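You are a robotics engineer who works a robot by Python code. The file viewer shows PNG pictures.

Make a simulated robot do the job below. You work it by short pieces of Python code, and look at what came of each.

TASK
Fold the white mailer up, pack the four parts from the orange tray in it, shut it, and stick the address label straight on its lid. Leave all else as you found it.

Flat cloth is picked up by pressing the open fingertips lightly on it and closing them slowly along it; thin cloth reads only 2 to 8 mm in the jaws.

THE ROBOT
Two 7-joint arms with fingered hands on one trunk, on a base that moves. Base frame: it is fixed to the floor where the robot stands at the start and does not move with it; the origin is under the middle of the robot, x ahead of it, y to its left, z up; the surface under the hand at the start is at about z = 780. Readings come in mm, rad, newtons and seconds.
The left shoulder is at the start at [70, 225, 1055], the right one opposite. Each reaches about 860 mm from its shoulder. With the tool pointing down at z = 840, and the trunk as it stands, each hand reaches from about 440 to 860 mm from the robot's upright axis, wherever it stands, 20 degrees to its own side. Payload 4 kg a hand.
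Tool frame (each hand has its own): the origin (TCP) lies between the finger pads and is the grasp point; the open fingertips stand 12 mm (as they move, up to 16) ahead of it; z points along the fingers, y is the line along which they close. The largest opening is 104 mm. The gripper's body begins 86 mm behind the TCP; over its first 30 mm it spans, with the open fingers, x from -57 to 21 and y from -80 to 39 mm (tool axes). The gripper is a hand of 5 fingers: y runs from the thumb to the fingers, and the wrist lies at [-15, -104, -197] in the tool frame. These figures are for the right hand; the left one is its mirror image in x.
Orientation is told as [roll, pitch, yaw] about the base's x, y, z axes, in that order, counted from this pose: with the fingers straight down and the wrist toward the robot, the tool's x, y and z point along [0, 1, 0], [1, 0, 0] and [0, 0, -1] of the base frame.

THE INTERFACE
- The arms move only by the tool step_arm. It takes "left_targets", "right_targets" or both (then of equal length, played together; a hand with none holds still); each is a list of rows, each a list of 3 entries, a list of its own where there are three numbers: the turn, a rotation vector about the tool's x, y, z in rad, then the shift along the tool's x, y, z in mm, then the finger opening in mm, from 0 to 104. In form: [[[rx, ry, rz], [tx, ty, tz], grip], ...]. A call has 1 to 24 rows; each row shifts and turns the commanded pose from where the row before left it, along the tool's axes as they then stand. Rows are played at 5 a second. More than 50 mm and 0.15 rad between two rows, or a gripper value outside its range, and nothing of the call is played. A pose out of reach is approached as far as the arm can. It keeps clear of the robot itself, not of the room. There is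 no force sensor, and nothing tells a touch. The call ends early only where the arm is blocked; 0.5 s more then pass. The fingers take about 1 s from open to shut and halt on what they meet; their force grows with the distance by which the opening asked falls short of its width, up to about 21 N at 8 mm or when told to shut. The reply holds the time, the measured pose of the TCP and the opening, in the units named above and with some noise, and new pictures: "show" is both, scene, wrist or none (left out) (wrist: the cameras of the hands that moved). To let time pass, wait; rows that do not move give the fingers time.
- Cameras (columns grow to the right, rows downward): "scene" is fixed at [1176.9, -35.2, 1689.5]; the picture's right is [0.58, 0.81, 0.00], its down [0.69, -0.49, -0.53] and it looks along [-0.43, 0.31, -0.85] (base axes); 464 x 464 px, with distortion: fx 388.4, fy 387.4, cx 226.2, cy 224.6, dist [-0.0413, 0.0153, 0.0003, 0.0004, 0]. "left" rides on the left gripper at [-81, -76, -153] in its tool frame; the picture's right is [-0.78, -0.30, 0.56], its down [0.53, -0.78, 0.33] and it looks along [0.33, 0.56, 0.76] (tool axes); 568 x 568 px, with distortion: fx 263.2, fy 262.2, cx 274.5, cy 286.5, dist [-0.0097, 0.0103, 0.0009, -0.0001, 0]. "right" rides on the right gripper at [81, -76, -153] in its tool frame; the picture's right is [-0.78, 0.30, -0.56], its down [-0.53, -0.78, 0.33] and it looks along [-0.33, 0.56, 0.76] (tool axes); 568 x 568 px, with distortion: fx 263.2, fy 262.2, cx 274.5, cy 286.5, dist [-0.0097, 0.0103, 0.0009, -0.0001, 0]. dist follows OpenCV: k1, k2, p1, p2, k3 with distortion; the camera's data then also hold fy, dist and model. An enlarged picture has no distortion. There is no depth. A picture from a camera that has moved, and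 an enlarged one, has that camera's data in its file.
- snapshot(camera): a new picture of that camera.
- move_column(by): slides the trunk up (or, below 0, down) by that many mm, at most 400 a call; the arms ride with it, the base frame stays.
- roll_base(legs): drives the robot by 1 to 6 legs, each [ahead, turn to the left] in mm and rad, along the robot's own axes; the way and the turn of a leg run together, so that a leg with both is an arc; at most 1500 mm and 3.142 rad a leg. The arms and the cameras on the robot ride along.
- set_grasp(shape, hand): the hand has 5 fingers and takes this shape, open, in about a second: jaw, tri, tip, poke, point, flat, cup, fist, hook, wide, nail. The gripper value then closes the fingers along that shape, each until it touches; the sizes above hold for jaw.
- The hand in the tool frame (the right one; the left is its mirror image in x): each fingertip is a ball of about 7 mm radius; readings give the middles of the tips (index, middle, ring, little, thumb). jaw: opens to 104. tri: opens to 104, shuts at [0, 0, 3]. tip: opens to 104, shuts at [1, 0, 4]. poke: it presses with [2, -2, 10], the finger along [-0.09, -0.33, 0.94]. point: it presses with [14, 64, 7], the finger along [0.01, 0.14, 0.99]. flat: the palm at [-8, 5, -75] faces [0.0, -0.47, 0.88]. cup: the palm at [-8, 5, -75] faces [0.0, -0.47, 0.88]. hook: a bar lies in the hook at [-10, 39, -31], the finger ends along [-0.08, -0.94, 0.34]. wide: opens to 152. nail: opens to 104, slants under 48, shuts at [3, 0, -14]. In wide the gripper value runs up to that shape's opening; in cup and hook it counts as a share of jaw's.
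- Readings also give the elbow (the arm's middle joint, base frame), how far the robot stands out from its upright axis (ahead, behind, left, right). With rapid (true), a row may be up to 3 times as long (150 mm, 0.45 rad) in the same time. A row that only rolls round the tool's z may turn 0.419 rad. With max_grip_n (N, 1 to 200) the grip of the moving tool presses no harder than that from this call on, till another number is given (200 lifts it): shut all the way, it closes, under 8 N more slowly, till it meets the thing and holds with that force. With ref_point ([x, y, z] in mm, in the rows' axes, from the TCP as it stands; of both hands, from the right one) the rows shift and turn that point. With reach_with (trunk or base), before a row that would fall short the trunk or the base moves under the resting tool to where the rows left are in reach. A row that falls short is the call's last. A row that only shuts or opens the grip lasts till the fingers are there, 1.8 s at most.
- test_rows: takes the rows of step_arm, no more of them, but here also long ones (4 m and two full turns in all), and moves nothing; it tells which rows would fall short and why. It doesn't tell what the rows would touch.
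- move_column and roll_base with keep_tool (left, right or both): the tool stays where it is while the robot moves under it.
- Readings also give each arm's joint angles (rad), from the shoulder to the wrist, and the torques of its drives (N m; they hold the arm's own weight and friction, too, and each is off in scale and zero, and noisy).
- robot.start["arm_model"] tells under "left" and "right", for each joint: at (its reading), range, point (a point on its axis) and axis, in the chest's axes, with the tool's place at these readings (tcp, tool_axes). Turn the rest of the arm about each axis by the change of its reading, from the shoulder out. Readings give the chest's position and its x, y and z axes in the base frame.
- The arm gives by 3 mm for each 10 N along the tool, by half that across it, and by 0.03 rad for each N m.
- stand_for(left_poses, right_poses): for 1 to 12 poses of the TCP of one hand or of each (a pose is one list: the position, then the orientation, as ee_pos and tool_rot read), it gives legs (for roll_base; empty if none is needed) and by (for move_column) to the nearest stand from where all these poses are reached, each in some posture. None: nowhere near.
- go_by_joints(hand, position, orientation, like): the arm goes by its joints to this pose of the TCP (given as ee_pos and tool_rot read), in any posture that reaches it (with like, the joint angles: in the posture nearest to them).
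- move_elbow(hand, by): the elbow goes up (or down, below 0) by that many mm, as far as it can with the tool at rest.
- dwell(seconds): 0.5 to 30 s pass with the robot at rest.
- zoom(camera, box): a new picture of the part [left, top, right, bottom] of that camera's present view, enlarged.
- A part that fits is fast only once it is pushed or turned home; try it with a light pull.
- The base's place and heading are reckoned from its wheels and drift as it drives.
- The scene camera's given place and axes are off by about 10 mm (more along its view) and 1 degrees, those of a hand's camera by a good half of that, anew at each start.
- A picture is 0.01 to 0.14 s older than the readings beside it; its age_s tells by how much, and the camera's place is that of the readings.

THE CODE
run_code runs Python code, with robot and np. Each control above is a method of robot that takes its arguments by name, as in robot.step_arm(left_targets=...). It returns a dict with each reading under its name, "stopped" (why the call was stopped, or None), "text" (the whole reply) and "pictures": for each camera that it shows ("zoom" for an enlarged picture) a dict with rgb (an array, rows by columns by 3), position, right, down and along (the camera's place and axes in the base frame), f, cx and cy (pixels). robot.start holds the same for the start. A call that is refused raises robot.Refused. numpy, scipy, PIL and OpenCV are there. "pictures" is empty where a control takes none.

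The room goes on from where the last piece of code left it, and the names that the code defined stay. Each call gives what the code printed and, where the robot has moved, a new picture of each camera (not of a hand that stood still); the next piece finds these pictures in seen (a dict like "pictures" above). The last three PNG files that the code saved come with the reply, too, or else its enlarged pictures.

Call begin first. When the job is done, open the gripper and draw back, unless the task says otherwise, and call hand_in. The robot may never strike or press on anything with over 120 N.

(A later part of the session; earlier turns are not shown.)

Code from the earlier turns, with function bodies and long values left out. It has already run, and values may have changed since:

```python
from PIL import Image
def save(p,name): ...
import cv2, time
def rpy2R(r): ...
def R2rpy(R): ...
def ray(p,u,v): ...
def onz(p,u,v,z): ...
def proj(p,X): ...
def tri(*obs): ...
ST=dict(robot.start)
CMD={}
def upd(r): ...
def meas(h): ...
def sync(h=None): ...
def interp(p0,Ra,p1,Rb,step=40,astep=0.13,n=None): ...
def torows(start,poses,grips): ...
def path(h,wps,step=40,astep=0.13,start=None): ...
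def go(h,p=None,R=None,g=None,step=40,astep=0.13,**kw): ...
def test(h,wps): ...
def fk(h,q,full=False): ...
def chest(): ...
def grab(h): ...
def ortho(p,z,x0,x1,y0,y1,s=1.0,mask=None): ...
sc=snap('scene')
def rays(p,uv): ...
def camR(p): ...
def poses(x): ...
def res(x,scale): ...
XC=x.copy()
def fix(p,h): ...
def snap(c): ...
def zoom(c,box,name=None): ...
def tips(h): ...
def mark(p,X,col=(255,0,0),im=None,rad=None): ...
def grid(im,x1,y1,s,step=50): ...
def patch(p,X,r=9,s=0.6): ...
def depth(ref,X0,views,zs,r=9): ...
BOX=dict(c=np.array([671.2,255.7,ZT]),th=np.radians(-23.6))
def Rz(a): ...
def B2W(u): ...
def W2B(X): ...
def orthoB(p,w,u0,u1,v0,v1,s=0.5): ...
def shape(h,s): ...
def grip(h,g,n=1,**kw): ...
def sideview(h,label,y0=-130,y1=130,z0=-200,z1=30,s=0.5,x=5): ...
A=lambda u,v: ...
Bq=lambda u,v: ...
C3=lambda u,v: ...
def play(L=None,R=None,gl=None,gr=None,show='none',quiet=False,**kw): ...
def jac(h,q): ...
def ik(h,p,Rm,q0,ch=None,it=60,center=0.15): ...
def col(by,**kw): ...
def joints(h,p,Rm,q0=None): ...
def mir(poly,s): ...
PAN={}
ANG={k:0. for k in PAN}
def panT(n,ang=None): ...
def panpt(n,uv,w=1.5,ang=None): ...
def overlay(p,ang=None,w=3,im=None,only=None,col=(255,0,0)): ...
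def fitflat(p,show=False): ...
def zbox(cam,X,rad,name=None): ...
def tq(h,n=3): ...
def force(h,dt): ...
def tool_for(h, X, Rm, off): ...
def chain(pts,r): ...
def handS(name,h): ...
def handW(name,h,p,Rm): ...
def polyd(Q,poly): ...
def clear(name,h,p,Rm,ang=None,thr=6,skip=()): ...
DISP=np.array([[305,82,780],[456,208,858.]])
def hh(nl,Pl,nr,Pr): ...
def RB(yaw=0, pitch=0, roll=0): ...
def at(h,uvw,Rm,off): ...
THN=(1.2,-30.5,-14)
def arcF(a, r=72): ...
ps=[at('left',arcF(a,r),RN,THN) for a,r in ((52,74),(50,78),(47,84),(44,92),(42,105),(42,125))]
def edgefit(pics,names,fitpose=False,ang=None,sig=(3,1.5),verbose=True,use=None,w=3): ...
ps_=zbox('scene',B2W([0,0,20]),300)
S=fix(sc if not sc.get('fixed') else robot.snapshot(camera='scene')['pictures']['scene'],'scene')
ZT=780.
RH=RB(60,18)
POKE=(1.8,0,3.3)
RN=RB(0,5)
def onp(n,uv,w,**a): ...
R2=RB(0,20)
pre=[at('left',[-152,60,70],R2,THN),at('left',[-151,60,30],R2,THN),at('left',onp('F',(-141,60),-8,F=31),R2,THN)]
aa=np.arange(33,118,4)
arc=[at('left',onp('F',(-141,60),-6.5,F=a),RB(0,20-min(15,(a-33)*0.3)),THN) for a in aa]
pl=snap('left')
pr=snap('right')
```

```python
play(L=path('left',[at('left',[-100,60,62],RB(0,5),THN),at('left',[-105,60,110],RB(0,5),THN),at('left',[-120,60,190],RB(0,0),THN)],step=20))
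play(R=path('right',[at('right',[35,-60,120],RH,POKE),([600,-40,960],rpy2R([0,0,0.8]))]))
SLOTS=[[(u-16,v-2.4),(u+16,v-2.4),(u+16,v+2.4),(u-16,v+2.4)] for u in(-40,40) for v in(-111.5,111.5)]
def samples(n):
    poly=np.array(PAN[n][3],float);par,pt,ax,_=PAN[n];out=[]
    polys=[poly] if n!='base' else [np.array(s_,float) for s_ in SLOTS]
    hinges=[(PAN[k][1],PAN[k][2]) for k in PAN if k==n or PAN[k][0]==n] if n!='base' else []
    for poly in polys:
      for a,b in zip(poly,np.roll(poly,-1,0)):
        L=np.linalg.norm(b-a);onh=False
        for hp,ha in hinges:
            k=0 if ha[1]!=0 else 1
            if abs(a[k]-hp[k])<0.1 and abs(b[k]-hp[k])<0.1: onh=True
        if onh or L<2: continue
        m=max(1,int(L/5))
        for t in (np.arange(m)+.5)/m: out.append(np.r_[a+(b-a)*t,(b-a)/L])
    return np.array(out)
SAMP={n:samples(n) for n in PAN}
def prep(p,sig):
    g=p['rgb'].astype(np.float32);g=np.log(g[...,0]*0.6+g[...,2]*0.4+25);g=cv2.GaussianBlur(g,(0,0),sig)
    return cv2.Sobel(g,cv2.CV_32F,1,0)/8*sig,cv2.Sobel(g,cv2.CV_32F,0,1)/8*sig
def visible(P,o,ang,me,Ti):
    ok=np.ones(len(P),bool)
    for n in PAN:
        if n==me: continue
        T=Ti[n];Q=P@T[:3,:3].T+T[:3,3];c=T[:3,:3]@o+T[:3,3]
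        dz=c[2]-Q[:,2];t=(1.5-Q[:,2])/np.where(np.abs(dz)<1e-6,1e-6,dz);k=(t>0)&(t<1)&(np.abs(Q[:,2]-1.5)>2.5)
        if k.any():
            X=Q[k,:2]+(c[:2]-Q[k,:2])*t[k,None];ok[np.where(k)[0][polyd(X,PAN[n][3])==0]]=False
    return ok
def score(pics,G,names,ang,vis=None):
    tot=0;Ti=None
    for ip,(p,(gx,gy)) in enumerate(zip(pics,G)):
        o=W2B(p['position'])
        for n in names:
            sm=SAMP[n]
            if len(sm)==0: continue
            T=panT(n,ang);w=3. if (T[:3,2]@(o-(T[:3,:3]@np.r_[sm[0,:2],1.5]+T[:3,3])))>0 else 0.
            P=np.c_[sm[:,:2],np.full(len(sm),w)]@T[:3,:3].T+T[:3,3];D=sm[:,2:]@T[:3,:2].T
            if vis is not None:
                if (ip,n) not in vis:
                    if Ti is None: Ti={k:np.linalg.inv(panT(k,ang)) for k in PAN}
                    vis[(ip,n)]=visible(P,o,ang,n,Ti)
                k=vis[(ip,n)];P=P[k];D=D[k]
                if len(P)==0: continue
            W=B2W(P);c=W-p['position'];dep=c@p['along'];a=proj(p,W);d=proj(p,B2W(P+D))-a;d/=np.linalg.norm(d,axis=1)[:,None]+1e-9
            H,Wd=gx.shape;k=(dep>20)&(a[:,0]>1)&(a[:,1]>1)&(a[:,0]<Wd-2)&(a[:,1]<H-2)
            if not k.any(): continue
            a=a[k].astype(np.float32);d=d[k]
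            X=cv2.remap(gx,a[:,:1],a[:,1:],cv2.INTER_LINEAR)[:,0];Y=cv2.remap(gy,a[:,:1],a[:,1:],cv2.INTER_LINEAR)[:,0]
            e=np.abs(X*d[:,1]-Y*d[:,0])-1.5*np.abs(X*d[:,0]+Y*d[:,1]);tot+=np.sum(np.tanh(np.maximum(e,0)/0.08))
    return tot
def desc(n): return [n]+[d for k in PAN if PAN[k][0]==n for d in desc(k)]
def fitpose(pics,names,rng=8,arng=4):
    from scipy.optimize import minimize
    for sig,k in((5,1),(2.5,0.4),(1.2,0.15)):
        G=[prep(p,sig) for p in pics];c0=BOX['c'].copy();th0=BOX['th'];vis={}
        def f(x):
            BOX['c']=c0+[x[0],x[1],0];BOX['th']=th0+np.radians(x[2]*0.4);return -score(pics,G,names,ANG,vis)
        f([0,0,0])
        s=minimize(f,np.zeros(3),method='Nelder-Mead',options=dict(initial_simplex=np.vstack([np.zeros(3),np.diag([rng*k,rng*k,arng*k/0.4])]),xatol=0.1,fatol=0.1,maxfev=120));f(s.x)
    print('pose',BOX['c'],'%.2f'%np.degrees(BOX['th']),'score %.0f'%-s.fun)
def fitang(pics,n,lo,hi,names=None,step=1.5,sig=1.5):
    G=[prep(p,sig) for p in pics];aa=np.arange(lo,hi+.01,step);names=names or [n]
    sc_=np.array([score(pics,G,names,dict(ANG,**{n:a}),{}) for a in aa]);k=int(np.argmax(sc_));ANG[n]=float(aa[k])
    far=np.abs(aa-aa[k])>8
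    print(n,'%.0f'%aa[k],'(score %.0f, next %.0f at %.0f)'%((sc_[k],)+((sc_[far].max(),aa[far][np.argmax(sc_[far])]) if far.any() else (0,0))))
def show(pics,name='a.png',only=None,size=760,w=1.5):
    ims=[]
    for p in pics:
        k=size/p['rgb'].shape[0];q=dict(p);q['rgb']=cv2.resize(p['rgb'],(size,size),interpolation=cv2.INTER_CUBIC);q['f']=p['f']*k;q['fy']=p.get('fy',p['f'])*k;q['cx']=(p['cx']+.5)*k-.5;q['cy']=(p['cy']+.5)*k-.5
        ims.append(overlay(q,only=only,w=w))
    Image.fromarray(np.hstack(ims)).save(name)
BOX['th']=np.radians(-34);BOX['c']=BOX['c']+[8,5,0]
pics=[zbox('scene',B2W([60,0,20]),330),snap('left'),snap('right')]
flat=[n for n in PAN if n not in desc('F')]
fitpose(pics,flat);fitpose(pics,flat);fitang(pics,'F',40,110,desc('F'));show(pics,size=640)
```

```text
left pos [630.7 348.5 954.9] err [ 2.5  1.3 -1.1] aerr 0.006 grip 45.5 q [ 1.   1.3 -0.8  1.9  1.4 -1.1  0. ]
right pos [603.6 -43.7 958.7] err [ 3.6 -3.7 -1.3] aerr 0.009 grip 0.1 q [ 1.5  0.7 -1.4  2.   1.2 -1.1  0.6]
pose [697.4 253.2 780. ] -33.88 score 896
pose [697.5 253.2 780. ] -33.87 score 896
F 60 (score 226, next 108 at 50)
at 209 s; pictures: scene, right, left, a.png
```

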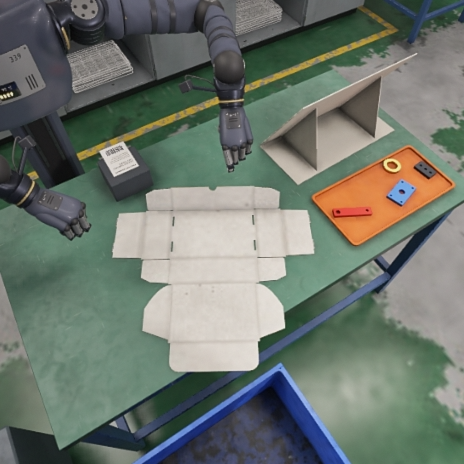

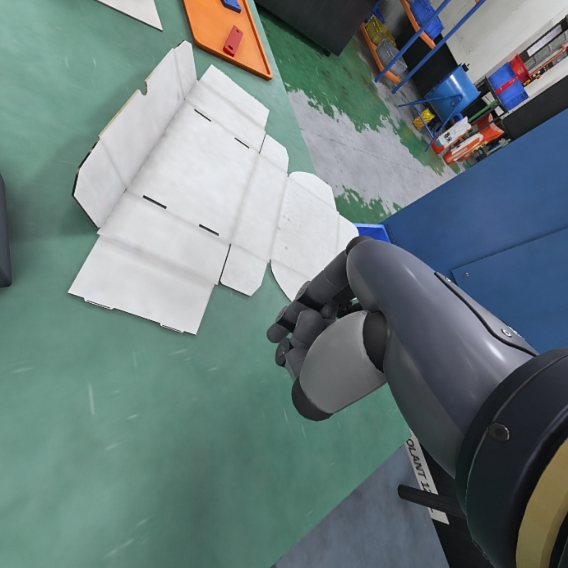

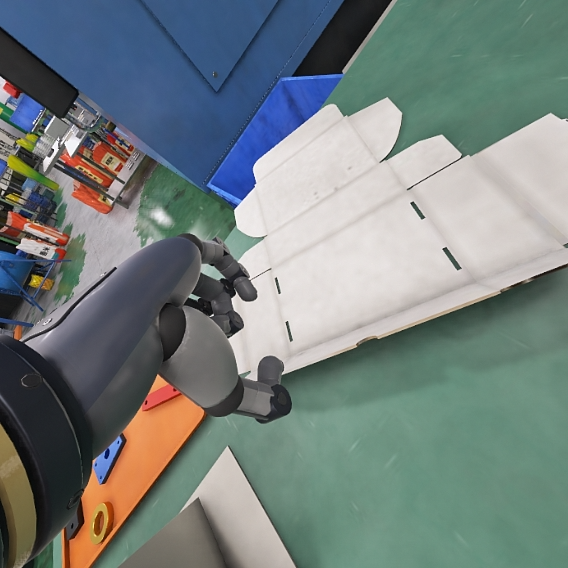

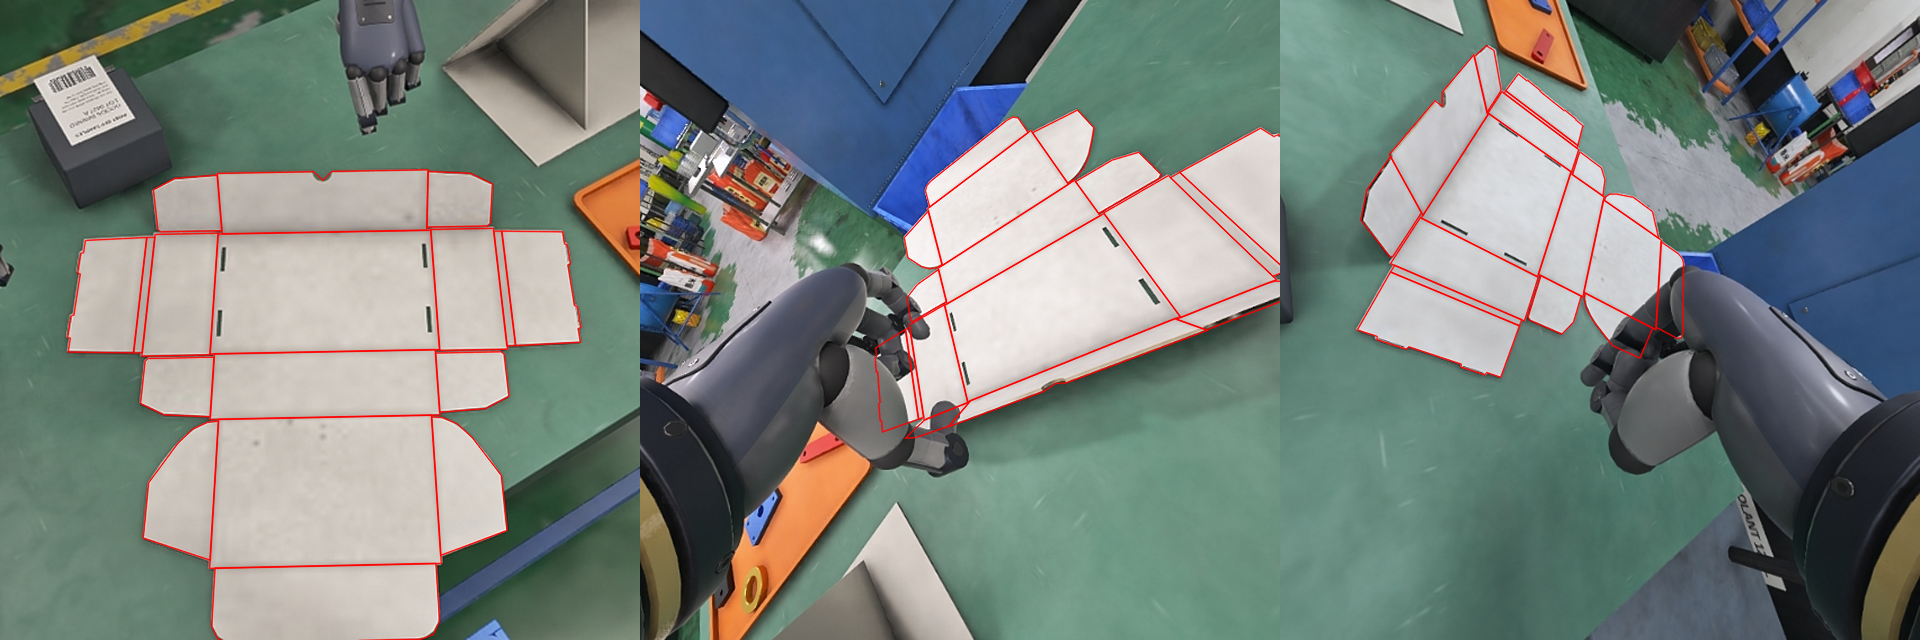

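```python
shape('left','jaw');grip('left',40,2)
def boxpath(wps,step=12,astep=2.5):
    out=[];c=BOX['c'][:2].copy();t=np.degrees(BOX['th'])
    for x,y,th in wps:
        n=int(max(np.hypot(x-c[0],y-c[1])/step,abs(th-t)/astep,1))
        for i in range(1,n+1): out.append((np.r_[c+(np.array([x,y])-c)*i/n,ZT],np.radians(t+(th-t)*i/n)))
        c=np.array([x,y]);t=th
    return out
def carry(P,bp):
    p,Rm=P;out=[]
    for c,t in bp:
        D=Rz(t-BOX['th']);out.append((c+D@(p-BOX['c']),D@Rm))
    return out
def blankclear(bp):
    P=np.vstack([panpt(n,SAMP[n][:,:2]) for n in PAN if len(SAMP[n])]);m=1e9;m2=1e9
    for c,t in bp:
        W=c+P@Rz(t).T;m=min(m,np.linalg.norm(np.maximum(0,np.maximum(DISP[0]-W,W-DISP[1])),axis=1).min());m2=min(m2,(535-W[:,1]).min())
    return round(m),round(m2)
Pg=at('left',onp('F',(-131,25),1.5),RB(0,28),(0,0,3))
bp=boxpath([(700,120,-40),(705,20,-65),(705,-15,-90)])
print(blankclear(bp),clear('jaw0','left',*Pg))
cp=carry(Pg,bp);q=ST['left_joint angles']
for P in cp[::6]+[cp[-1]]:
    q,e,mg,el=ik('left',*P,q,it=25);print(q,'%.3f %.2f'%(e,mg),el)
Pa=(Pg[0]-Pg[1][:,2]*55,Pg[1])
play(L=path('left',[Pa]));play(L=path('left',[Pg],step=12))
grip('left',0);print(ST['left_fingertips'])
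```

```text
left pos [630.8 348.9 955.8] err [ 2.6  1.7 -0.2] aerr 0.007 grip 41.2 q [ 0.9  1.3 -0.8  1.8  1.4 -1.1  0. ]
(26, 34) [('index', 'F', -4), ('middle', 'F', -5), ('ring', 'F', -3), ('little', 'F', -1), ('thumb', 'F', -3)]
[ 0.1  1.2 -0.5  1.8  2.  -0.3 -0.9] 0.000 0.71 [ 199.1  533.3 1045.8]
[ 0.4  1.2 -0.9  1.9  1.5 -0.2 -0.4] 0.000 0.64 [ 237.4  527.5 1046.5]
[ 0.5  1.1 -0.9  1.8  1.5 -0.3 -0.5] 0.000 0.68 [ 269.4  502.6 1011.1]
[ 0.6  0.8 -0.8  1.6  1.8 -0.6 -1. ] 0.000 0.92 [318.6 454.7 974. ]
[ 0.7  0.6 -0.7  1.3  1.9 -1.  -1.2] 0.000 0.97 [372.8 391.7 958.1]
[ 1.   0.3 -0.7  0.7  1.9 -1.4 -1.5] 0.000 0.62 [438.8 316.1 988.8]
[ 0.9  0.3 -0.6  0.7  1.8 -1.4 -1.5] 0.000 0.60 [438.  312.7 985.9]
left pos [603.9 347.8 880.3] err [1.4 0.7 0.2] aerr 0.003 grip 41.6 q [-0.2  1.   0.2  1.9  1.7 -0.6 -0.7]
left pos [624.6 333.8 831.7] err [0.7 1.1 0.2] aerr 0.005 grip 41.6 q [-0.1  0.9 -0.   1.8  1.6 -0.6 -0.8]
left pos [624.8 333.7 831.5] err [ 0.9  1.  -0. ] aerr 0.004 grip 0.0 q [-0.1  0.9 -0.   1.8  1.6 -0.6 -0.8]
[[-5.2, 2.1, 4.7], [11.1, 2.8, 4.0], [27.7, 1.8, 1.4], [42.4, 1.7, -12.1], [-0.2, -10.4, 2.5]]
at 218 s; pictures: scene, left
```

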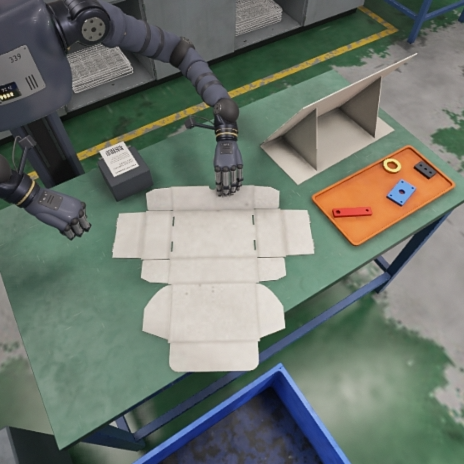

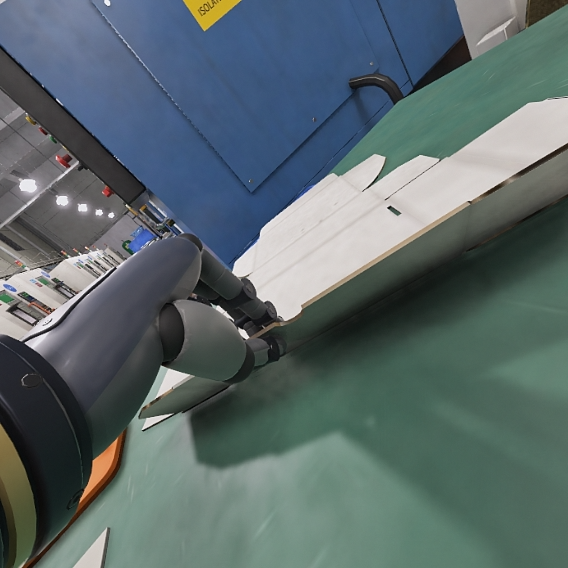

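```python
go('right',[560,-300,980],rpy2R([0,0,0.9]))
cp2=[(p+[0,0,2],Rm) for p,Rm in cp];k=len(cp2)//2
play(L=cp2[:k])
BOX['c'],BOX['th']=bp[k-1][0].copy(),bp[k-1][1];print(BOX['c'],np.degrees(BOX['th']))
pics=[zbox('scene',B2W([60,0,20]),330),snap('right')]
fitpose(pics,flat,15,6);fitpose(pics,flat);show(pics,size=640)
```

```text
right pos [ 564.8 -302.5  977.6] err [ 4.8 -2.5 -2.4] aerr 0.011 grip 0.1 q [ 1.4  1.4 -1.3  2.   1.8 -1.  -0.4]
left pos [654.2 178.  834.6] err [0.7 1.2 1.1] aerr 0.007 grip 0.0 q [ 0.3  0.7 -0.4  1.8  1.4 -0.8 -0.7]
[702.  80. 780.] -50.0
pose [686.   68.7 780. ] -52.48 score 60
pose [660.4  70.5 780. ] -38.89 score 81
at 223 s; pictures: scene, right, left, a.png
```

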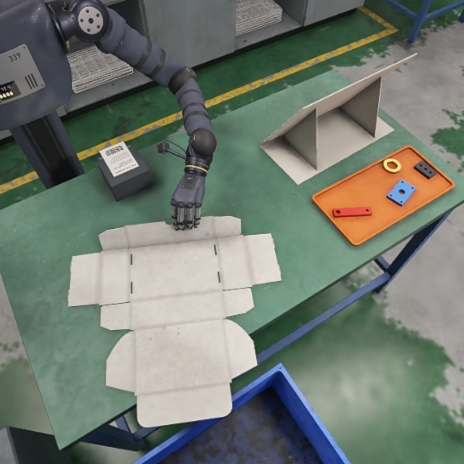

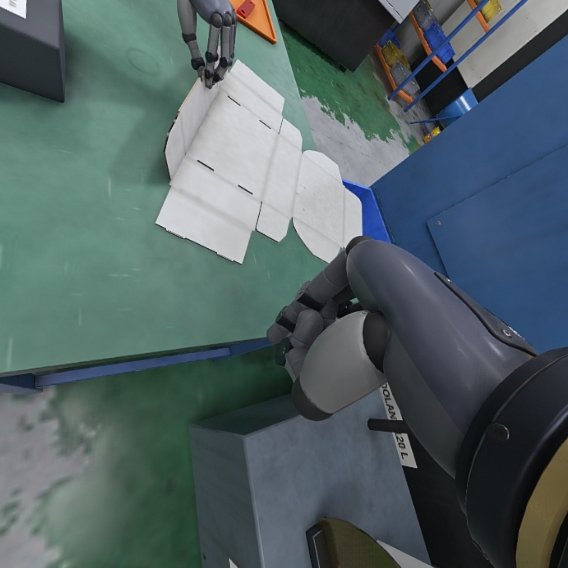

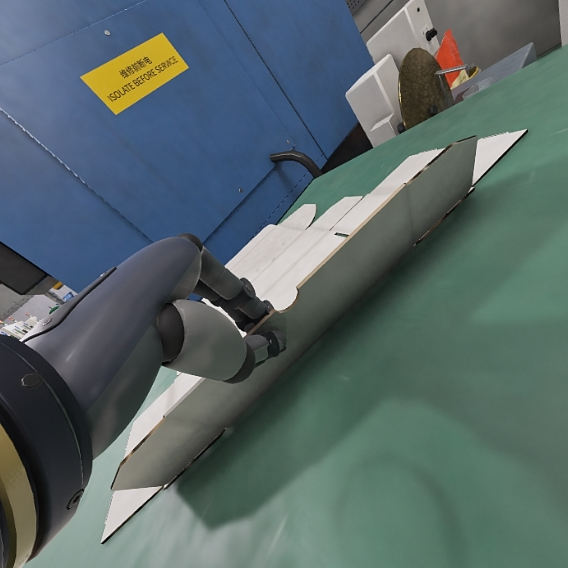

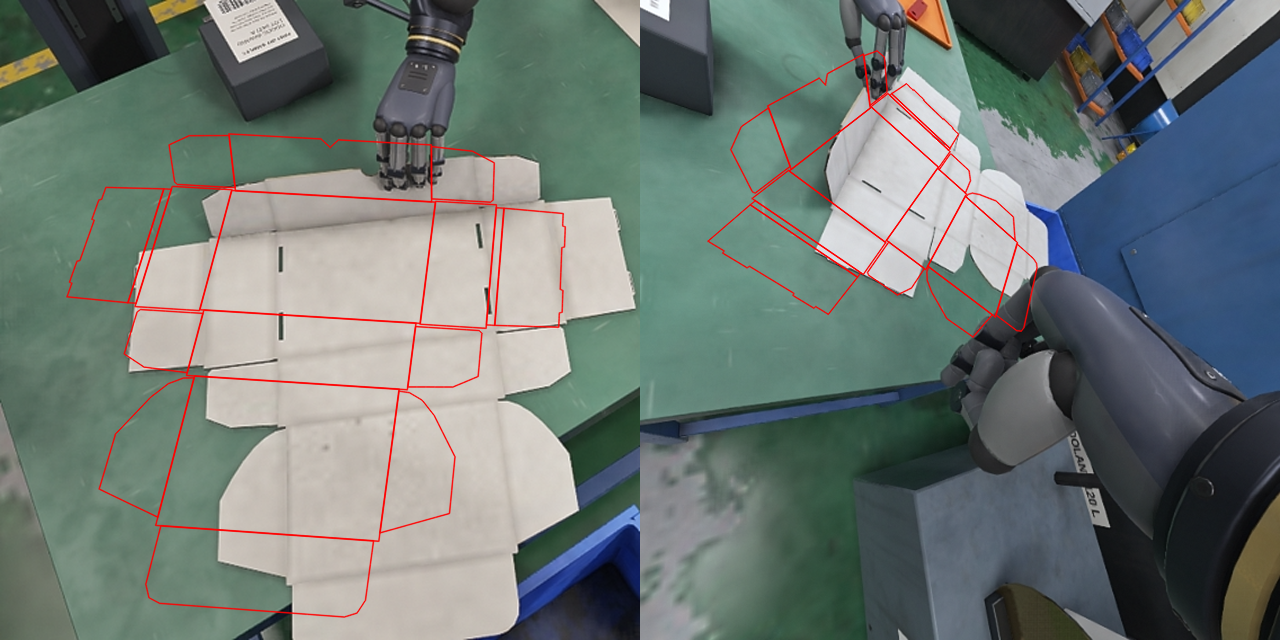

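```python
def slotpose(p,th_guess=None,verbose=True):
    im,m,_=ortho(p,ZT+2,400,1000,-300,560,1.0);g=im[...,0].astype(np.uint8)
    cl=cv2.morphologyEx(g,cv2.MORPH_CLOSE,np.ones((11,11),np.uint8));bh=(cl.astype(int)-g>45)&(cl>120)
    n,lab,st,ce=cv2.connectedComponentsWithStats(bh.astype(np.uint8));Cn=[]
    for i in range(1,n):
        pts=np.argwhere(lab==i).astype(float)
        if not 40<len(pts)<300: continue
        ev,V=np.linalg.eigh(np.cov(pts.T));L=np.sqrt(ev[1]*12)
        if 26<L<38 and np.sqrt(ev[0]*12)<9: Cn.append((np.array([1000,560])-pts.mean(0),V[:,1]))
    Ms=np.array([(u,v) for u in(-40,40) for v in(-111.5,111.5)]);best=None;tg=BOX['th'] if th_guess is None else np.radians(th_guess)
    for i,(a,da) in enumerate(Cn):
        t=np.arctan2(da[1],da[0]);t=tg+(t-tg+np.pi/2)%np.pi-np.pi/2
        for mm in Ms:
            Rr=Rz(t)[:2,:2];c=a-Rr@mm;pred=c+Ms@Rr.T
            pr=[(k,b) for k in range(4) for b,_ in Cn if np.linalg.norm(pred[k]-b)<14]
            if len(pr)>=2:
                A_=Ms[[k for k,_ in pr]];B_=np.array([b for _,b in pr]);a0=A_-A_.mean(0);b0=B_-B_.mean(0)
                t2=np.arctan2((a0[:,0]*b0[:,1]-a0[:,1]*b0[:,0]).sum(),(a0*b0).sum());c2=B_.mean(0)-Rz(t2)[:2,:2]@A_.mean(0)
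                key=(len(pr),-np.linalg.norm(c2-BOX['c'][:2]))
                if best is None or key>best[0]: best=(key,c2,t2)
    if best is None: print('no slots',len(Cn));return False
    BOX['c']=np.r_[best[1],ZT];BOX['th']=float(best[2]);print('slots',best[0][0],BOX['c'],'%.2f'%np.degrees(BOX['th']));return True
slotpose(pics[0],-30);fitpose(pics,flat,3,1.5);fitang(pics+[snap('left')],'F',30,100,desc('F'))
def pole(c1,t1):
    D=Rz(np.radians(t1)-BOX['th'])[:2,:2];return np.linalg.solve(np.eye(2)-D,np.array(c1)-D@BOX['c'][:2])
for c1 in ([705,-15],[700,-40],[690,-30]): print(c1,pole(c1,-90),W2B(np.r_[pole(c1,-90),ZT]))
print(W2B(tips('left')))
```

```text
slots 4 [727.7 110.2 780. ] -27.34
pose [728.9 109.6 780. ] -27.37 score 661
F 66 (score 208, next 109 at 40)
[705, -15] [614.5  66.9] [-81.9 -90.5   0. ]
[700, -40] [591.4  58.5] [ -98.5 -108.6    0. ]
[690, -30] [594.6  71.8] [-101.8  -95.4    0. ]
[[ -93.    20.1   52. ]
 [ -91.6   33.9   52. ]
 [ -90.5   52.8   53.5]
 [ -85.3   67.1   66.2]
 [-104.2   26.9   49.1]]
at 223 s; pictures: none, as the robot has not moved
```

```python
piv=B2W([-45,-95,0]);RH=rpy2R([0,-0.3,0.9])
Ph=(piv+[0,0,6]-RH@POKE,RH)
bp=[(piv+Rz(np.radians(a))@(BOX['c']-piv),BOX['th']+np.radians(a)) for a in np.arange(-2.5,-63,-2.5)]
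print(bp[-1],blankclear(bp))
pl,Rl=CMD['left'];Rl2=RB(0,26)
P0=(pl,Rl2);cp=carry(P0,bp);sv=dict(BOX);q=ST['left_joint angles']
for P,(c_,t_) in list(zip(cp,bp))[::6]:
    BOX['c'],BOX['th']=c_,t_;q,e,mg,el=ik('left',*P,q,it=25);print(hh('jaw0',P,'poke',Ph),clear('poke','right',*Ph),'%.3f %.2f'%(e,mg))
BOX.update(sv)
```

```text
(array([740.3,   1.2, 780. ]), np.float64(-1.5685786700592936)) (21, 162)
(98, 'index', 'middle') [('index', 'table', 0), ('index', 'base', -3)] 0.000 0.57
(93, 'index', 'middle') [('index', 'table', 0), ('index', 'base', -3)] 0.000 0.83
(88, 'index', 'middle') [('index', 'table', 0), ('index', 'base', -3)] 0.000 1.03
(85, 'index', 'middle') [('index', 'table', 0), ('index', 'base', -3)] 0.000 0.82
(82, 'index', 'ring') [('index', 'table', 0), ('index', 'base', -3)] 0.000 0.14
at 223 s; pictures: none, as the robot has not moved
```

```python
play(R=path('right',[(Ph[0]+[-20,-40,110],RH),(Ph[0]+[0,0,20],RH)]))
go('right',Ph[0]+[0,0,-1],RH,step=5);print(tips('right')[0])
go('left',pl,Rl2)
cp=[(p,Rz(np.radians(12*i/len(cp)))@Rm) for i,(p,Rm) in enumerate(cp)]
play(L=cp)
BOX['c'],BOX['th']=bp[-1][0].copy(),bp[-1][1]
ps_=zbox('scene',B2W([60,0,20]),330);slotpose(ps_);fitpose([ps_],flat,4,2);show([ps_])
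```

```text
right pos [648.1  42.  809.8] err [ 2.1 -2.1  0.6] aerr 0.008 grip 0.1 q [ 1.   0.5 -1.5  1.7  0.7 -0.6  0.5]
right pos [648.7  43.2 792.2] err [ 2.7 -0.9  4. ] aerr 0.011 grip 0.1 q [ 1.   0.5 -1.5  1.6  0.7 -0.5  0.5]
[648.   45.1 789.2]
left pos [654.2 177.  834.1] err [0.7 0.2 0.6] aerr 0.008 grip 0.0 q [ 0.1  0.6 -0.3  2.   0.6 -0.8 -0. ]
left pos [766.4 102.9 837. ] err [1.4 3.8 3.5] aerr 0.009 grip 0.0 q [ 0.9  0.3 -0.5  0.8  1.7 -1.3 -1.4]
slots 3 [766.5  17.2 780. ] -71.41
pose [766.9  17.1 780. ] -71.51 score 347
at 236 s; pictures: scene, right, left, a.png
```

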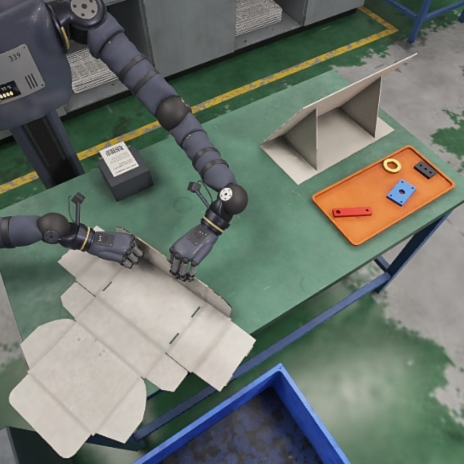

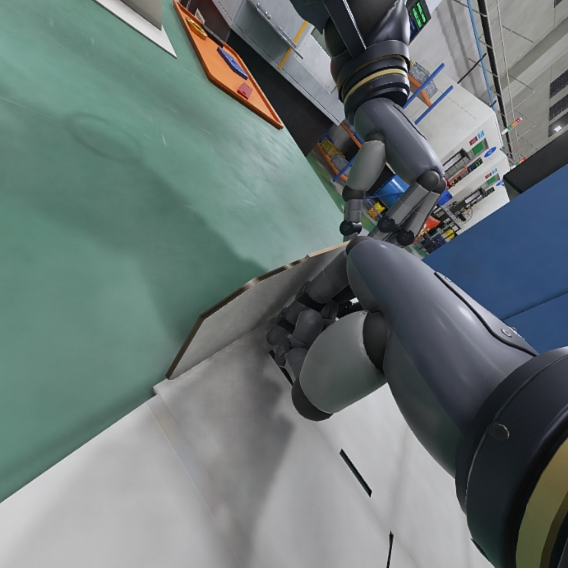

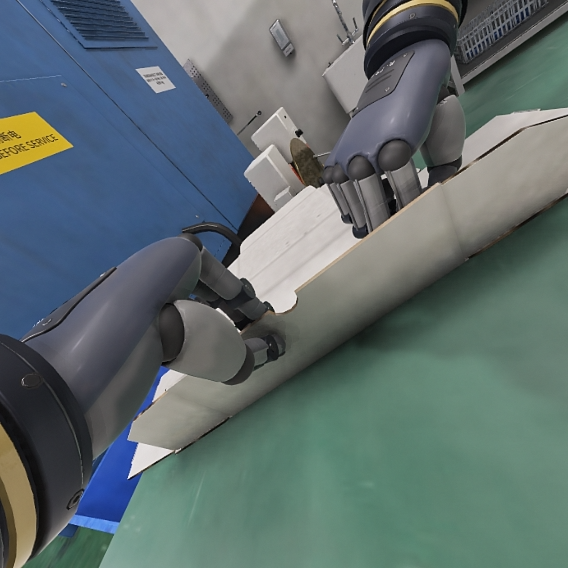

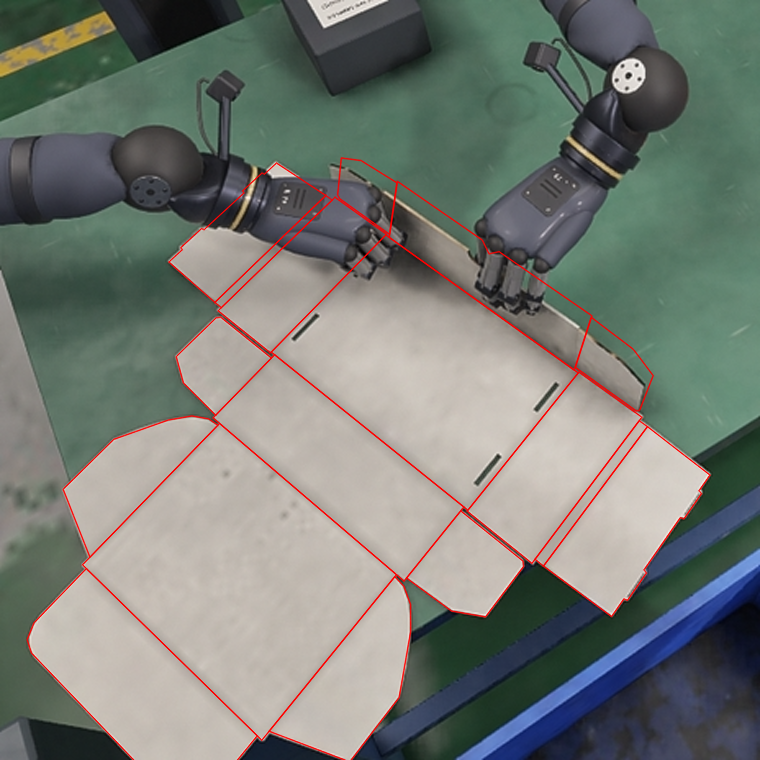

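```python
go('right',CMD['right'][0]+[-10,-15,110],step=20)
pics=[zbox('scene',B2W([60,0,20]),330),snap('right')]
fitpose(pics,flat,3,1.5);fitang(pics+[snap('left')],'F',50,110,desc('F'))
print(W2B(tips('left')))
shape('right','jaw');grip('right',40,2)
Pr=at('right',onp('F',(-129,-85),1.5),RB(180,0),(0,0,3))
Pl=(CMD['left'][0],RB(0,5))
print(ik('right',*Pr,ST['right_joint angles']),hh('jaw0',Pl,'jaw104',Pr),hh('jaw0',CMD['left'],'jaw104',Pr))
bp=boxpath([(700,-5,-88)]);print(blankclear(bp))
print(ik('right',*carry(Pr,bp)[-1],ST['right_joint angles']),ik('left',*carry(Pl,bp)[-1],ST['left_joint angles']))
```

```text
right pos [638.2  28.1 897. ] err [ 2.2 -1.  -1.2] aerr 0.007 grip 0.1 q [ 1.2  0.6 -1.4  1.9  0.8 -0.7  0.5]
pose [773.9   4.1 780. ] -70.14 score 478
F 66 (score 181, next 111 at 94)
[[ -91.6   19.7   51.5]
 [ -88.9   36.5   52.3]
 [ -91.4   53.4   55.7]
 [ -92.2   67.8   66.4]
 [-101.9   26.7   47.8]]
right pos [638.3  28.2 896.8] err [ 2.3 -0.9 -1.4] aerr 0.007 grip 41.2 q [ 1.2  0.6 -1.4  1.9  0.8 -0.7  0.5]
(array([ 1.2,  0.1, -1.3,  0.9,  1.7, -1.3, -1.2]), np.float64(2.082756337573679e-15), np.float64(0.4924808214664781), array([ 481.3, -235.7, 1043.8])) (31, 'thumb', 'palm') (37, 'palm', 'palm')
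(24, 383)
(array([ 1.2,  0.2, -1.4,  1.4,  1.5, -1. , -0.6]), np.float64(1.889109074398409e-15), np.float64(0.6370117430061949), array([ 473.1, -282.6, 1036.2])) (array([ 1. ,  0.4, -0.9,  1. ,  1.6, -1.3, -1.1]), np.float64(1.3426854909100873e-15), np.float64(0.6903550654414348), array([ 445.9,  331.5, 1007.2]))
at 241 s; pictures: scene, right, left, 363_zoom.png
```

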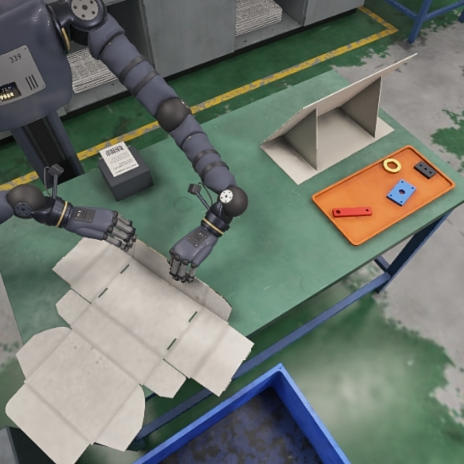

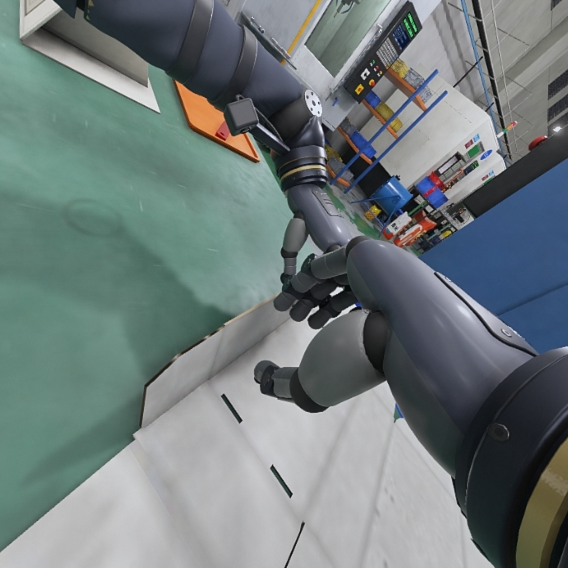

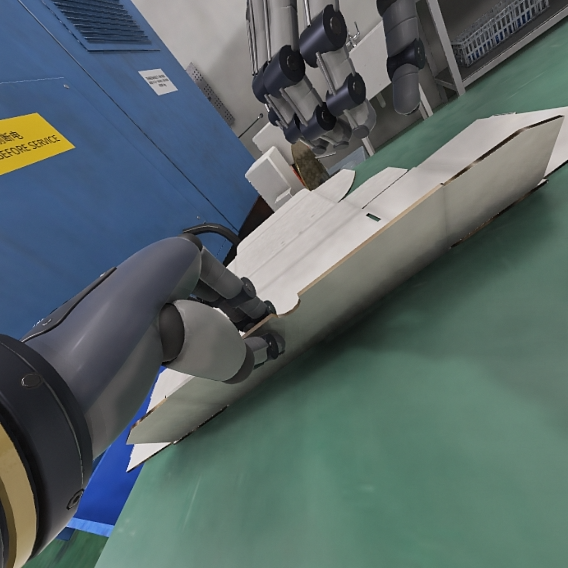

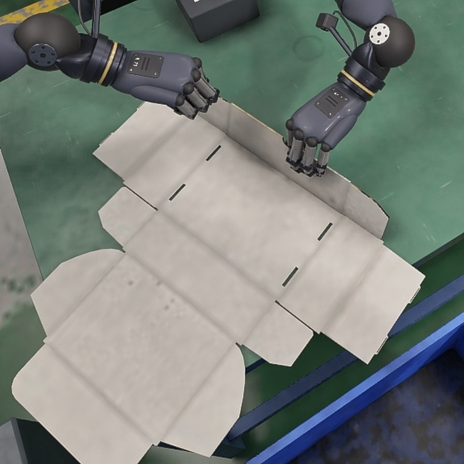

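```python
Pr=at('right',onp('F',(-132,-85),1.5),RB(180,-8),(0,0,3))
play(R=path('right',[(Pr[0]+[0,0,60],Pr[1])]));go('right',*Pr,step=12);grip('right',0)
go('left',CMD['left'][0],RB(0,20))
Pl=CMD['left'];Pr=CMD['right']
bp=boxpath([(700,-5,-88)],step=8,astep=1.5)
play(L=[(p+[0,0,1],Rm) for p,Rm in carry(Pl,bp)],R=[(p+[0,0,2],Rm) for p,Rm in carry(Pr,bp)])
BOX['c'],BOX['th']=bp[-1][0].copy(),bp[-1][1]
ps_=zbox('scene',B2W([60,0,20]),330);slotpose(ps_);fitpose([ps_],flat,4,2);show([ps_])
```

```text
right pos [663.9  66.8 894.1] err [ 3.5 -1.3 -1.7] aerr 0.003 grip 41.2 q [ 1.4  0.1 -1.5  1.   1.8 -1.3 -1.1]
right pos [663.4  68.8 835.7] err [ 3.   0.7 -0.1] aerr 0.002 grip 41.2 q [ 1.3  0.1 -1.5  0.9  1.8 -1.2 -1.1]
right pos [663.3  68.7 836.2] err [2.9 0.6 0.4] aerr 0.002 grip 0.7 q [ 1.3  0.1 -1.5  0.9  1.8 -1.2 -1.1]
left pos [767.2 100.3 833.3] err [ 2.2  1.2 -0.2] aerr 0.009 grip 0.0 q [ 0.9  0.4 -0.6  1.   1.6 -1.1 -1.1]
left pos [722.4  89.3 834.4] err [ 1.8  1.2 -0.1] aerr 0.008 grip 0.0 q [ 0.9  0.3 -0.6  0.9  1.7 -1.4 -1.3]
right pos [612.9  89.4 836.6] err [ 1.3 -1.3 -1.2] aerr 0.011 grip 0.0 q [ 1.4  0.2 -1.6  1.3  1.7 -1.  -0.5]
slots 4 [699.2  -4.1 780. ] -87.07
pose [699.7  -4.4 780. ] -86.99 score 333
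at 251 s; pictures: scene, right, left, a.png
```

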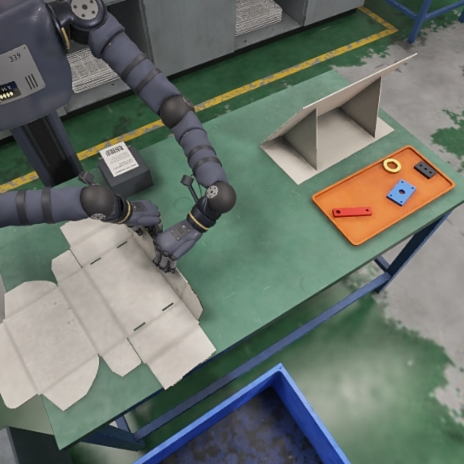

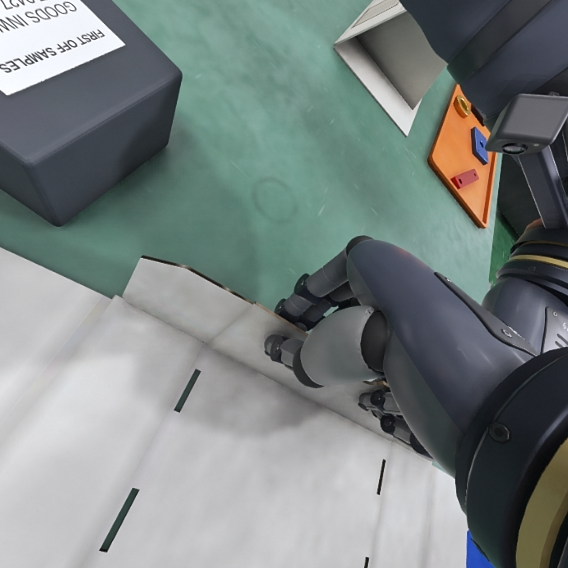

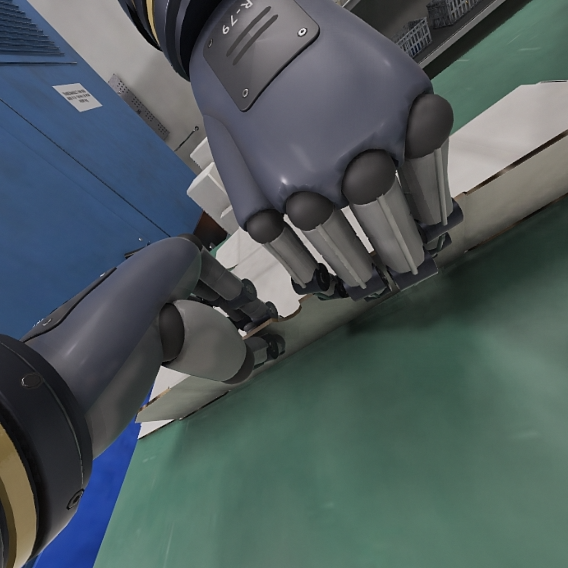

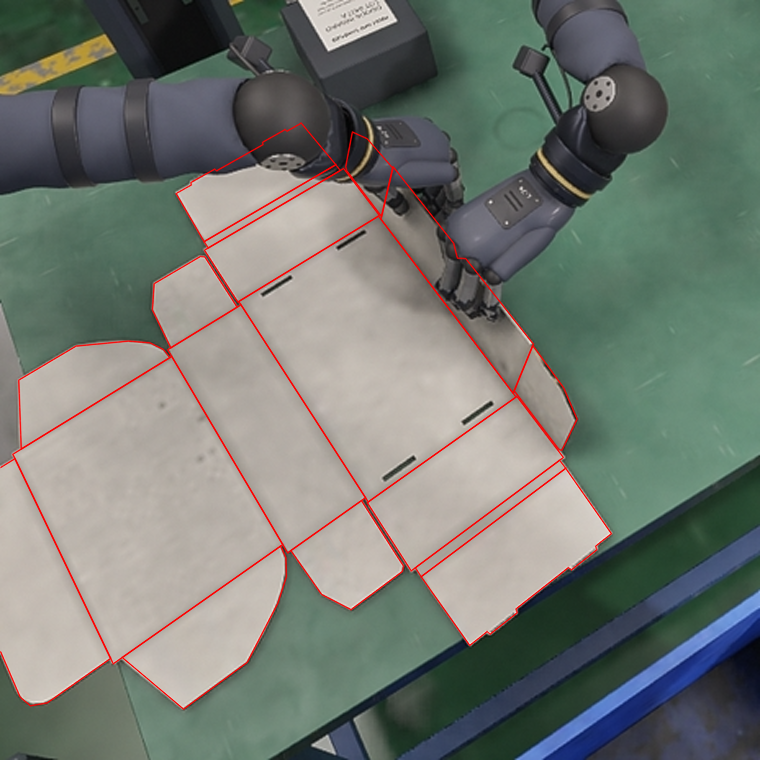

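```python
play(L=[CMD['left']]*2,R=[CMD['right']]*2,gl=40,gr=40)
play(L=path('left',[(CMD['left'][0]-CMD['left'][1][:,2]*70,None)],step=25),R=path('right',[(CMD['right'][0]+[0,0,70],None)],step=25))
go('right',[560,-250,960],rpy2R([0,0,0.8]))
shape('left','poke');shape('right','point');grip('right',104);print(ST['right_fingertips'],ST['left_fingertips'])
pics=[zbox('scene',B2W([60,0,20]),330),snap('right')]
fitpose(pics,flat,3,1.5);fitang(pics+[snap('left')],'F',50,110,desc('F'))
PT=np.array(ST['right_fingertips'][0]);print(PT)
Ph=at('left',[-15,-40,6],RB(15,15),POKE);print(ik('left',*Ph,ST['left_joint angles']),clear('poke','left',*Ph))
def st1(a):
    ang=dict(ANG,B=a,lid=0.62*a,tuck=0.03*a)
    return at('right',panpt('tuck',(322,-80),-16+min(a,40)/40*8,ang)[0],RB(115+a*0.55,38),PT),ang
q=ST['right_joint angles']
for a in range(0,81,10):
    P,ang=st1(a);q,e,mg,el=ik('right',*P,q,it=30);print(a,P[0],[c for c in clear('point','right',*P,ang) if c[1]!='table'],hh('poke',Ph,'point',P),clear('poke','left',*Ph,ang)[2:],q,'%.3f %.2f'%(e,mg),el)
```

```text
left pos [721.9  88.8 834.5] err [ 1.3  0.7 -0. ] aerr 0.005 grip 37.7 q [ 0.9  0.3 -0.6  0.9  1.7 -1.4 -1.3]
right pos [614.   89.3 836.5] err [ 2.4 -1.4 -1.3] aerr 0.004 grip 40.7 q [ 1.4  0.2 -1.6  1.3  1.7 -1.  -0.5]
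left pos [721.4 113.1 901. ] err [1.6 1.1 0.7] aerr 0.005 grip 37.7 q [ 1.   0.4 -0.6  1.1  1.7 -1.5 -1.2]
right pos [615.3  87.2 909. ] err [ 3.7 -3.5  1.2] aerr 0.005 grip 40.7 q [ 1.5  0.2 -1.6  1.4  1.7 -1.1 -0.5]
right pos [ 563.6 -252.7  957.5] err [ 3.6 -2.7 -2.5] aerr 0.008 grip 40.8 q [ 1.5  1.3 -1.5  2.1  1.6 -0.9 -0. ]
right pos [ 563.4 -253.   957.7] err [ 3.4 -3.  -2.3] aerr 0.006 grip 0.0 q [ 1.5  1.3 -1.5  2.1  1.6 -0.9 -0. ]
[[12.3, 58.6, 2.7], [-9.7, -6.6, -57.3], [-25.0, -10.4, -63.2], [-37.2, -10.3, -67.0], [17.8, 30.8, -26.2]] [[-1.9, 1.2, 2.9], [9.3, -4.1, -46.4], [25.4, -7.1, -54.2], [38.5, -8.7, -61.9], [-6.6, -3.2, -40.8]]
pose [700.   -4.5 780. ] -87.22 score 679
F 60 (score 223, next 163 at 52)
[12.3 58.6  2.7]
(array([ 0.7,  0.4, -0.8,  1.4,  1.3, -1. , -0.7]), np.float64(1.101096554126473e-15), np.float64(0.812342934441628), array([379.4, 343. , 929.5])) [('index', 'table', 0), ('index', 'base', -3)]
0 [ 599.1 -363.2  730. ] [('index', 'tuck', -9), ('middle', 'tuck', 3)] (311, 'middle', 'index') [] [ 0.7  1.3 -1.7  1.5  1.2  0.6  0.1] 0.000 0.90 [ 247.  -534.2 1067.3]
10 [ 602.3 -363.   793.6] [('index', 'tuck', -9)] (302, 'middle', 'index') [] [ 0.7  1.4 -1.5  1.6  0.9  0.5  0.3] 0.000 0.86 [ 223.9 -546.5 1099.7]
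20 [ 604.9 -345.6  853.9] [('index', 'tuck', -9)] (287, 'palm', 'index') [] [ 0.8  1.5 -1.4  1.8  0.5  0.5  0.7] 0.000 0.76 [ 209.7 -551.8 1122.8]
30 [ 607.1 -312.6  906.3] [('index', 'tuck', -5)] (260, 'palm', 'index') [] [ 0.9  1.5 -1.4  1.9  0.2  0.4  1.1] 0.000 0.66 [ 206.2 -553.1 1132.9]
40 [ 609.  -266.8  947.1] [('index', 'tuck', -4)] (229, 'palm', 'index') [] [ 1.   1.5 -1.3  1.9 -0.2  0.4  1.4] 0.000 0.58 [ 217.6 -551.5 1131.1]
50 [ 610.7 -213.8  973. ] [('index', 'tuck', -2)] (198, 'palm', 'index') [] [ 1.1  1.4 -1.3  2.  -0.4  0.4  1.7] 0.000 0.54 [ 245.1 -545.7 1124.1]
60 [ 612.3 -156.1  983.7] [('index', 'tuck', -1)] (166, 'palm', 'index') [] [ 1.2  1.3 -1.4  2.  -0.6  0.3  1.9] 0.000 0.52 [ 285.7 -533.  1119.7]
70 [614.1 -97.9 978.7] [('index', 'tuck', 1)] (135, 'palm', 'index') [] [ 1.3  1.1 -1.5  2.  -0.6  0.3  1.9] 0.000 0.56 [ 331.9 -510.9 1116. ]
80 [616.1 -43.2 958.7] [('index', 'tuck', 3)] (91, 'wrist', 'index') [] [ 1.3  0.9 -1.6  1.9 -0.6  0.3  1.9] 0.000 0.64 [ 374.6 -479.7 1102.8]
at 260 s; pictures: scene, right, left, 382_zoom.png
```

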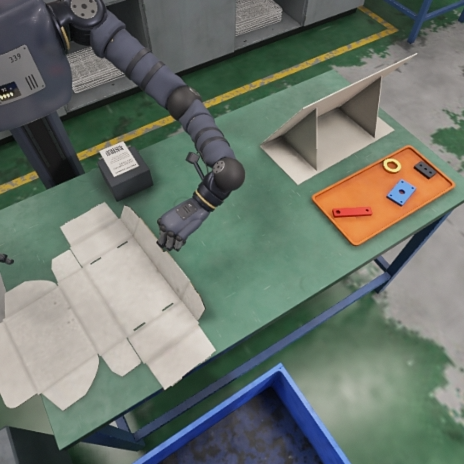

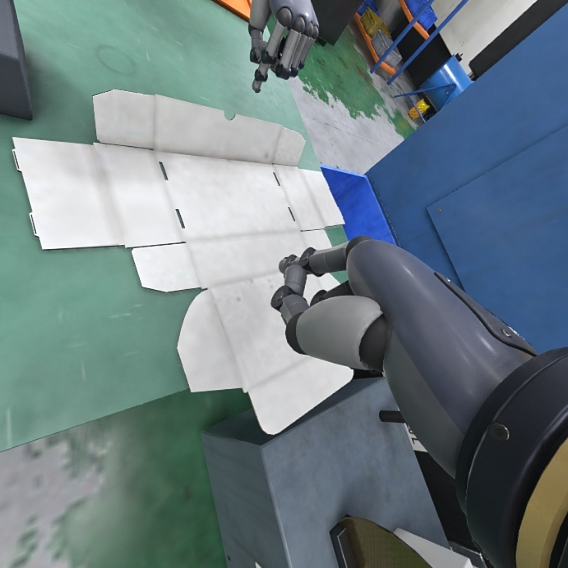

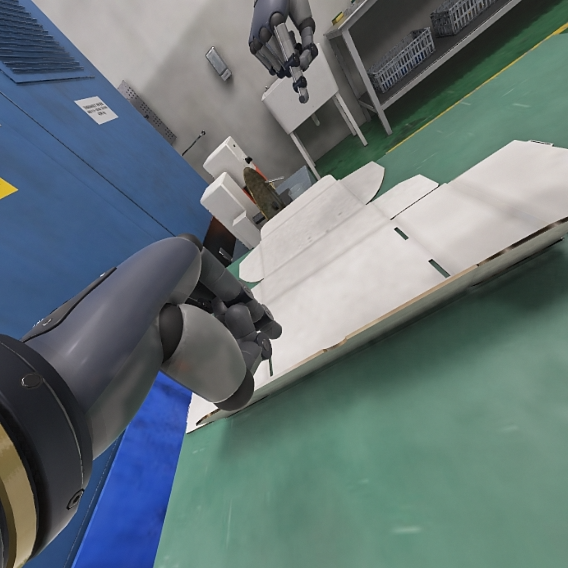

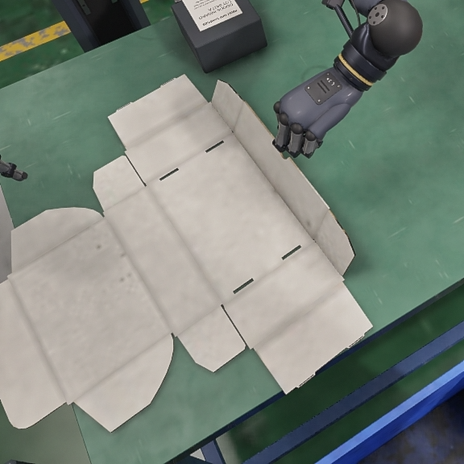

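```python
print('cabinet corner',tri((S,10,428),(pics[1],203,433)),[onz(pics[1],u,v,ZT) for u,v in((0,451),(188,391))])
def hold(h,uv,Rm,press=5,up=90):
    P=at(h,[uv[0],uv[1],9.3],Rm,POKE)
    ps=path(h,[(P[0]+[0,0,up],Rm)])+path(h,[(P[0]+[0,0,10],Rm)],step=25,start=(P[0]+[0,0,up],Rm))
    (play(L=ps,quiet=True) if h=='left' else play(R=ps,quiet=True))
    go(h,P[0]+[0,0,-press],Rm,step=5)
hold('left',(-15,-40),RB(15,15),press=6)
P,_=st1(0);Pa=(P[0]+[-50,-35,-18],P[1])
play(R=path('right',[(Pa[0]+[0,-10,150],Pa[1])]))
play(R=path('right',[Pa,(P[0]+[0,0,-18],P[1])],step=20))
print(W2B(tips('right')))
```

```text
cabinet corner (array([ 687.1, -483.6,  332.6]), [52.1, 52.1]) [array([ 387.1, -267.7,  780. ]), array([ 540.5, -280.7,  780. ])]
left pos [660.2   9.8 792.5] err [-0.5 -0.1  6. ] aerr 0.010 grip 0.0 q [ 0.7  0.4 -0.8  1.5  1.3 -1.  -0.8]
right pos [ 556.  -411.4  862. ] err [ 6.9 -3.2 -0. ] aerr 0.004 grip 96.1 q [-0.4  0.6  0.6  1.9  1.7 -0.9 -1.1]
right pos [ 602.4 -362.1  711.6] err [ 3.3  1.1 -0.4] aerr 0.004 grip 96.1 q [-0.1  0.4  0.4  1.5  1.7 -0.9 -1.5]
[[ 319.8  -75.5  -29. ]
 [ 378.3 -147.6  -27.4]
 [ 394.9 -147.1  -25.1]
 [ 406.9 -144.   -22. ]
 [ 332.8 -115.1  -28.8]]
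at 270 s; pictures: scene, right, left
```

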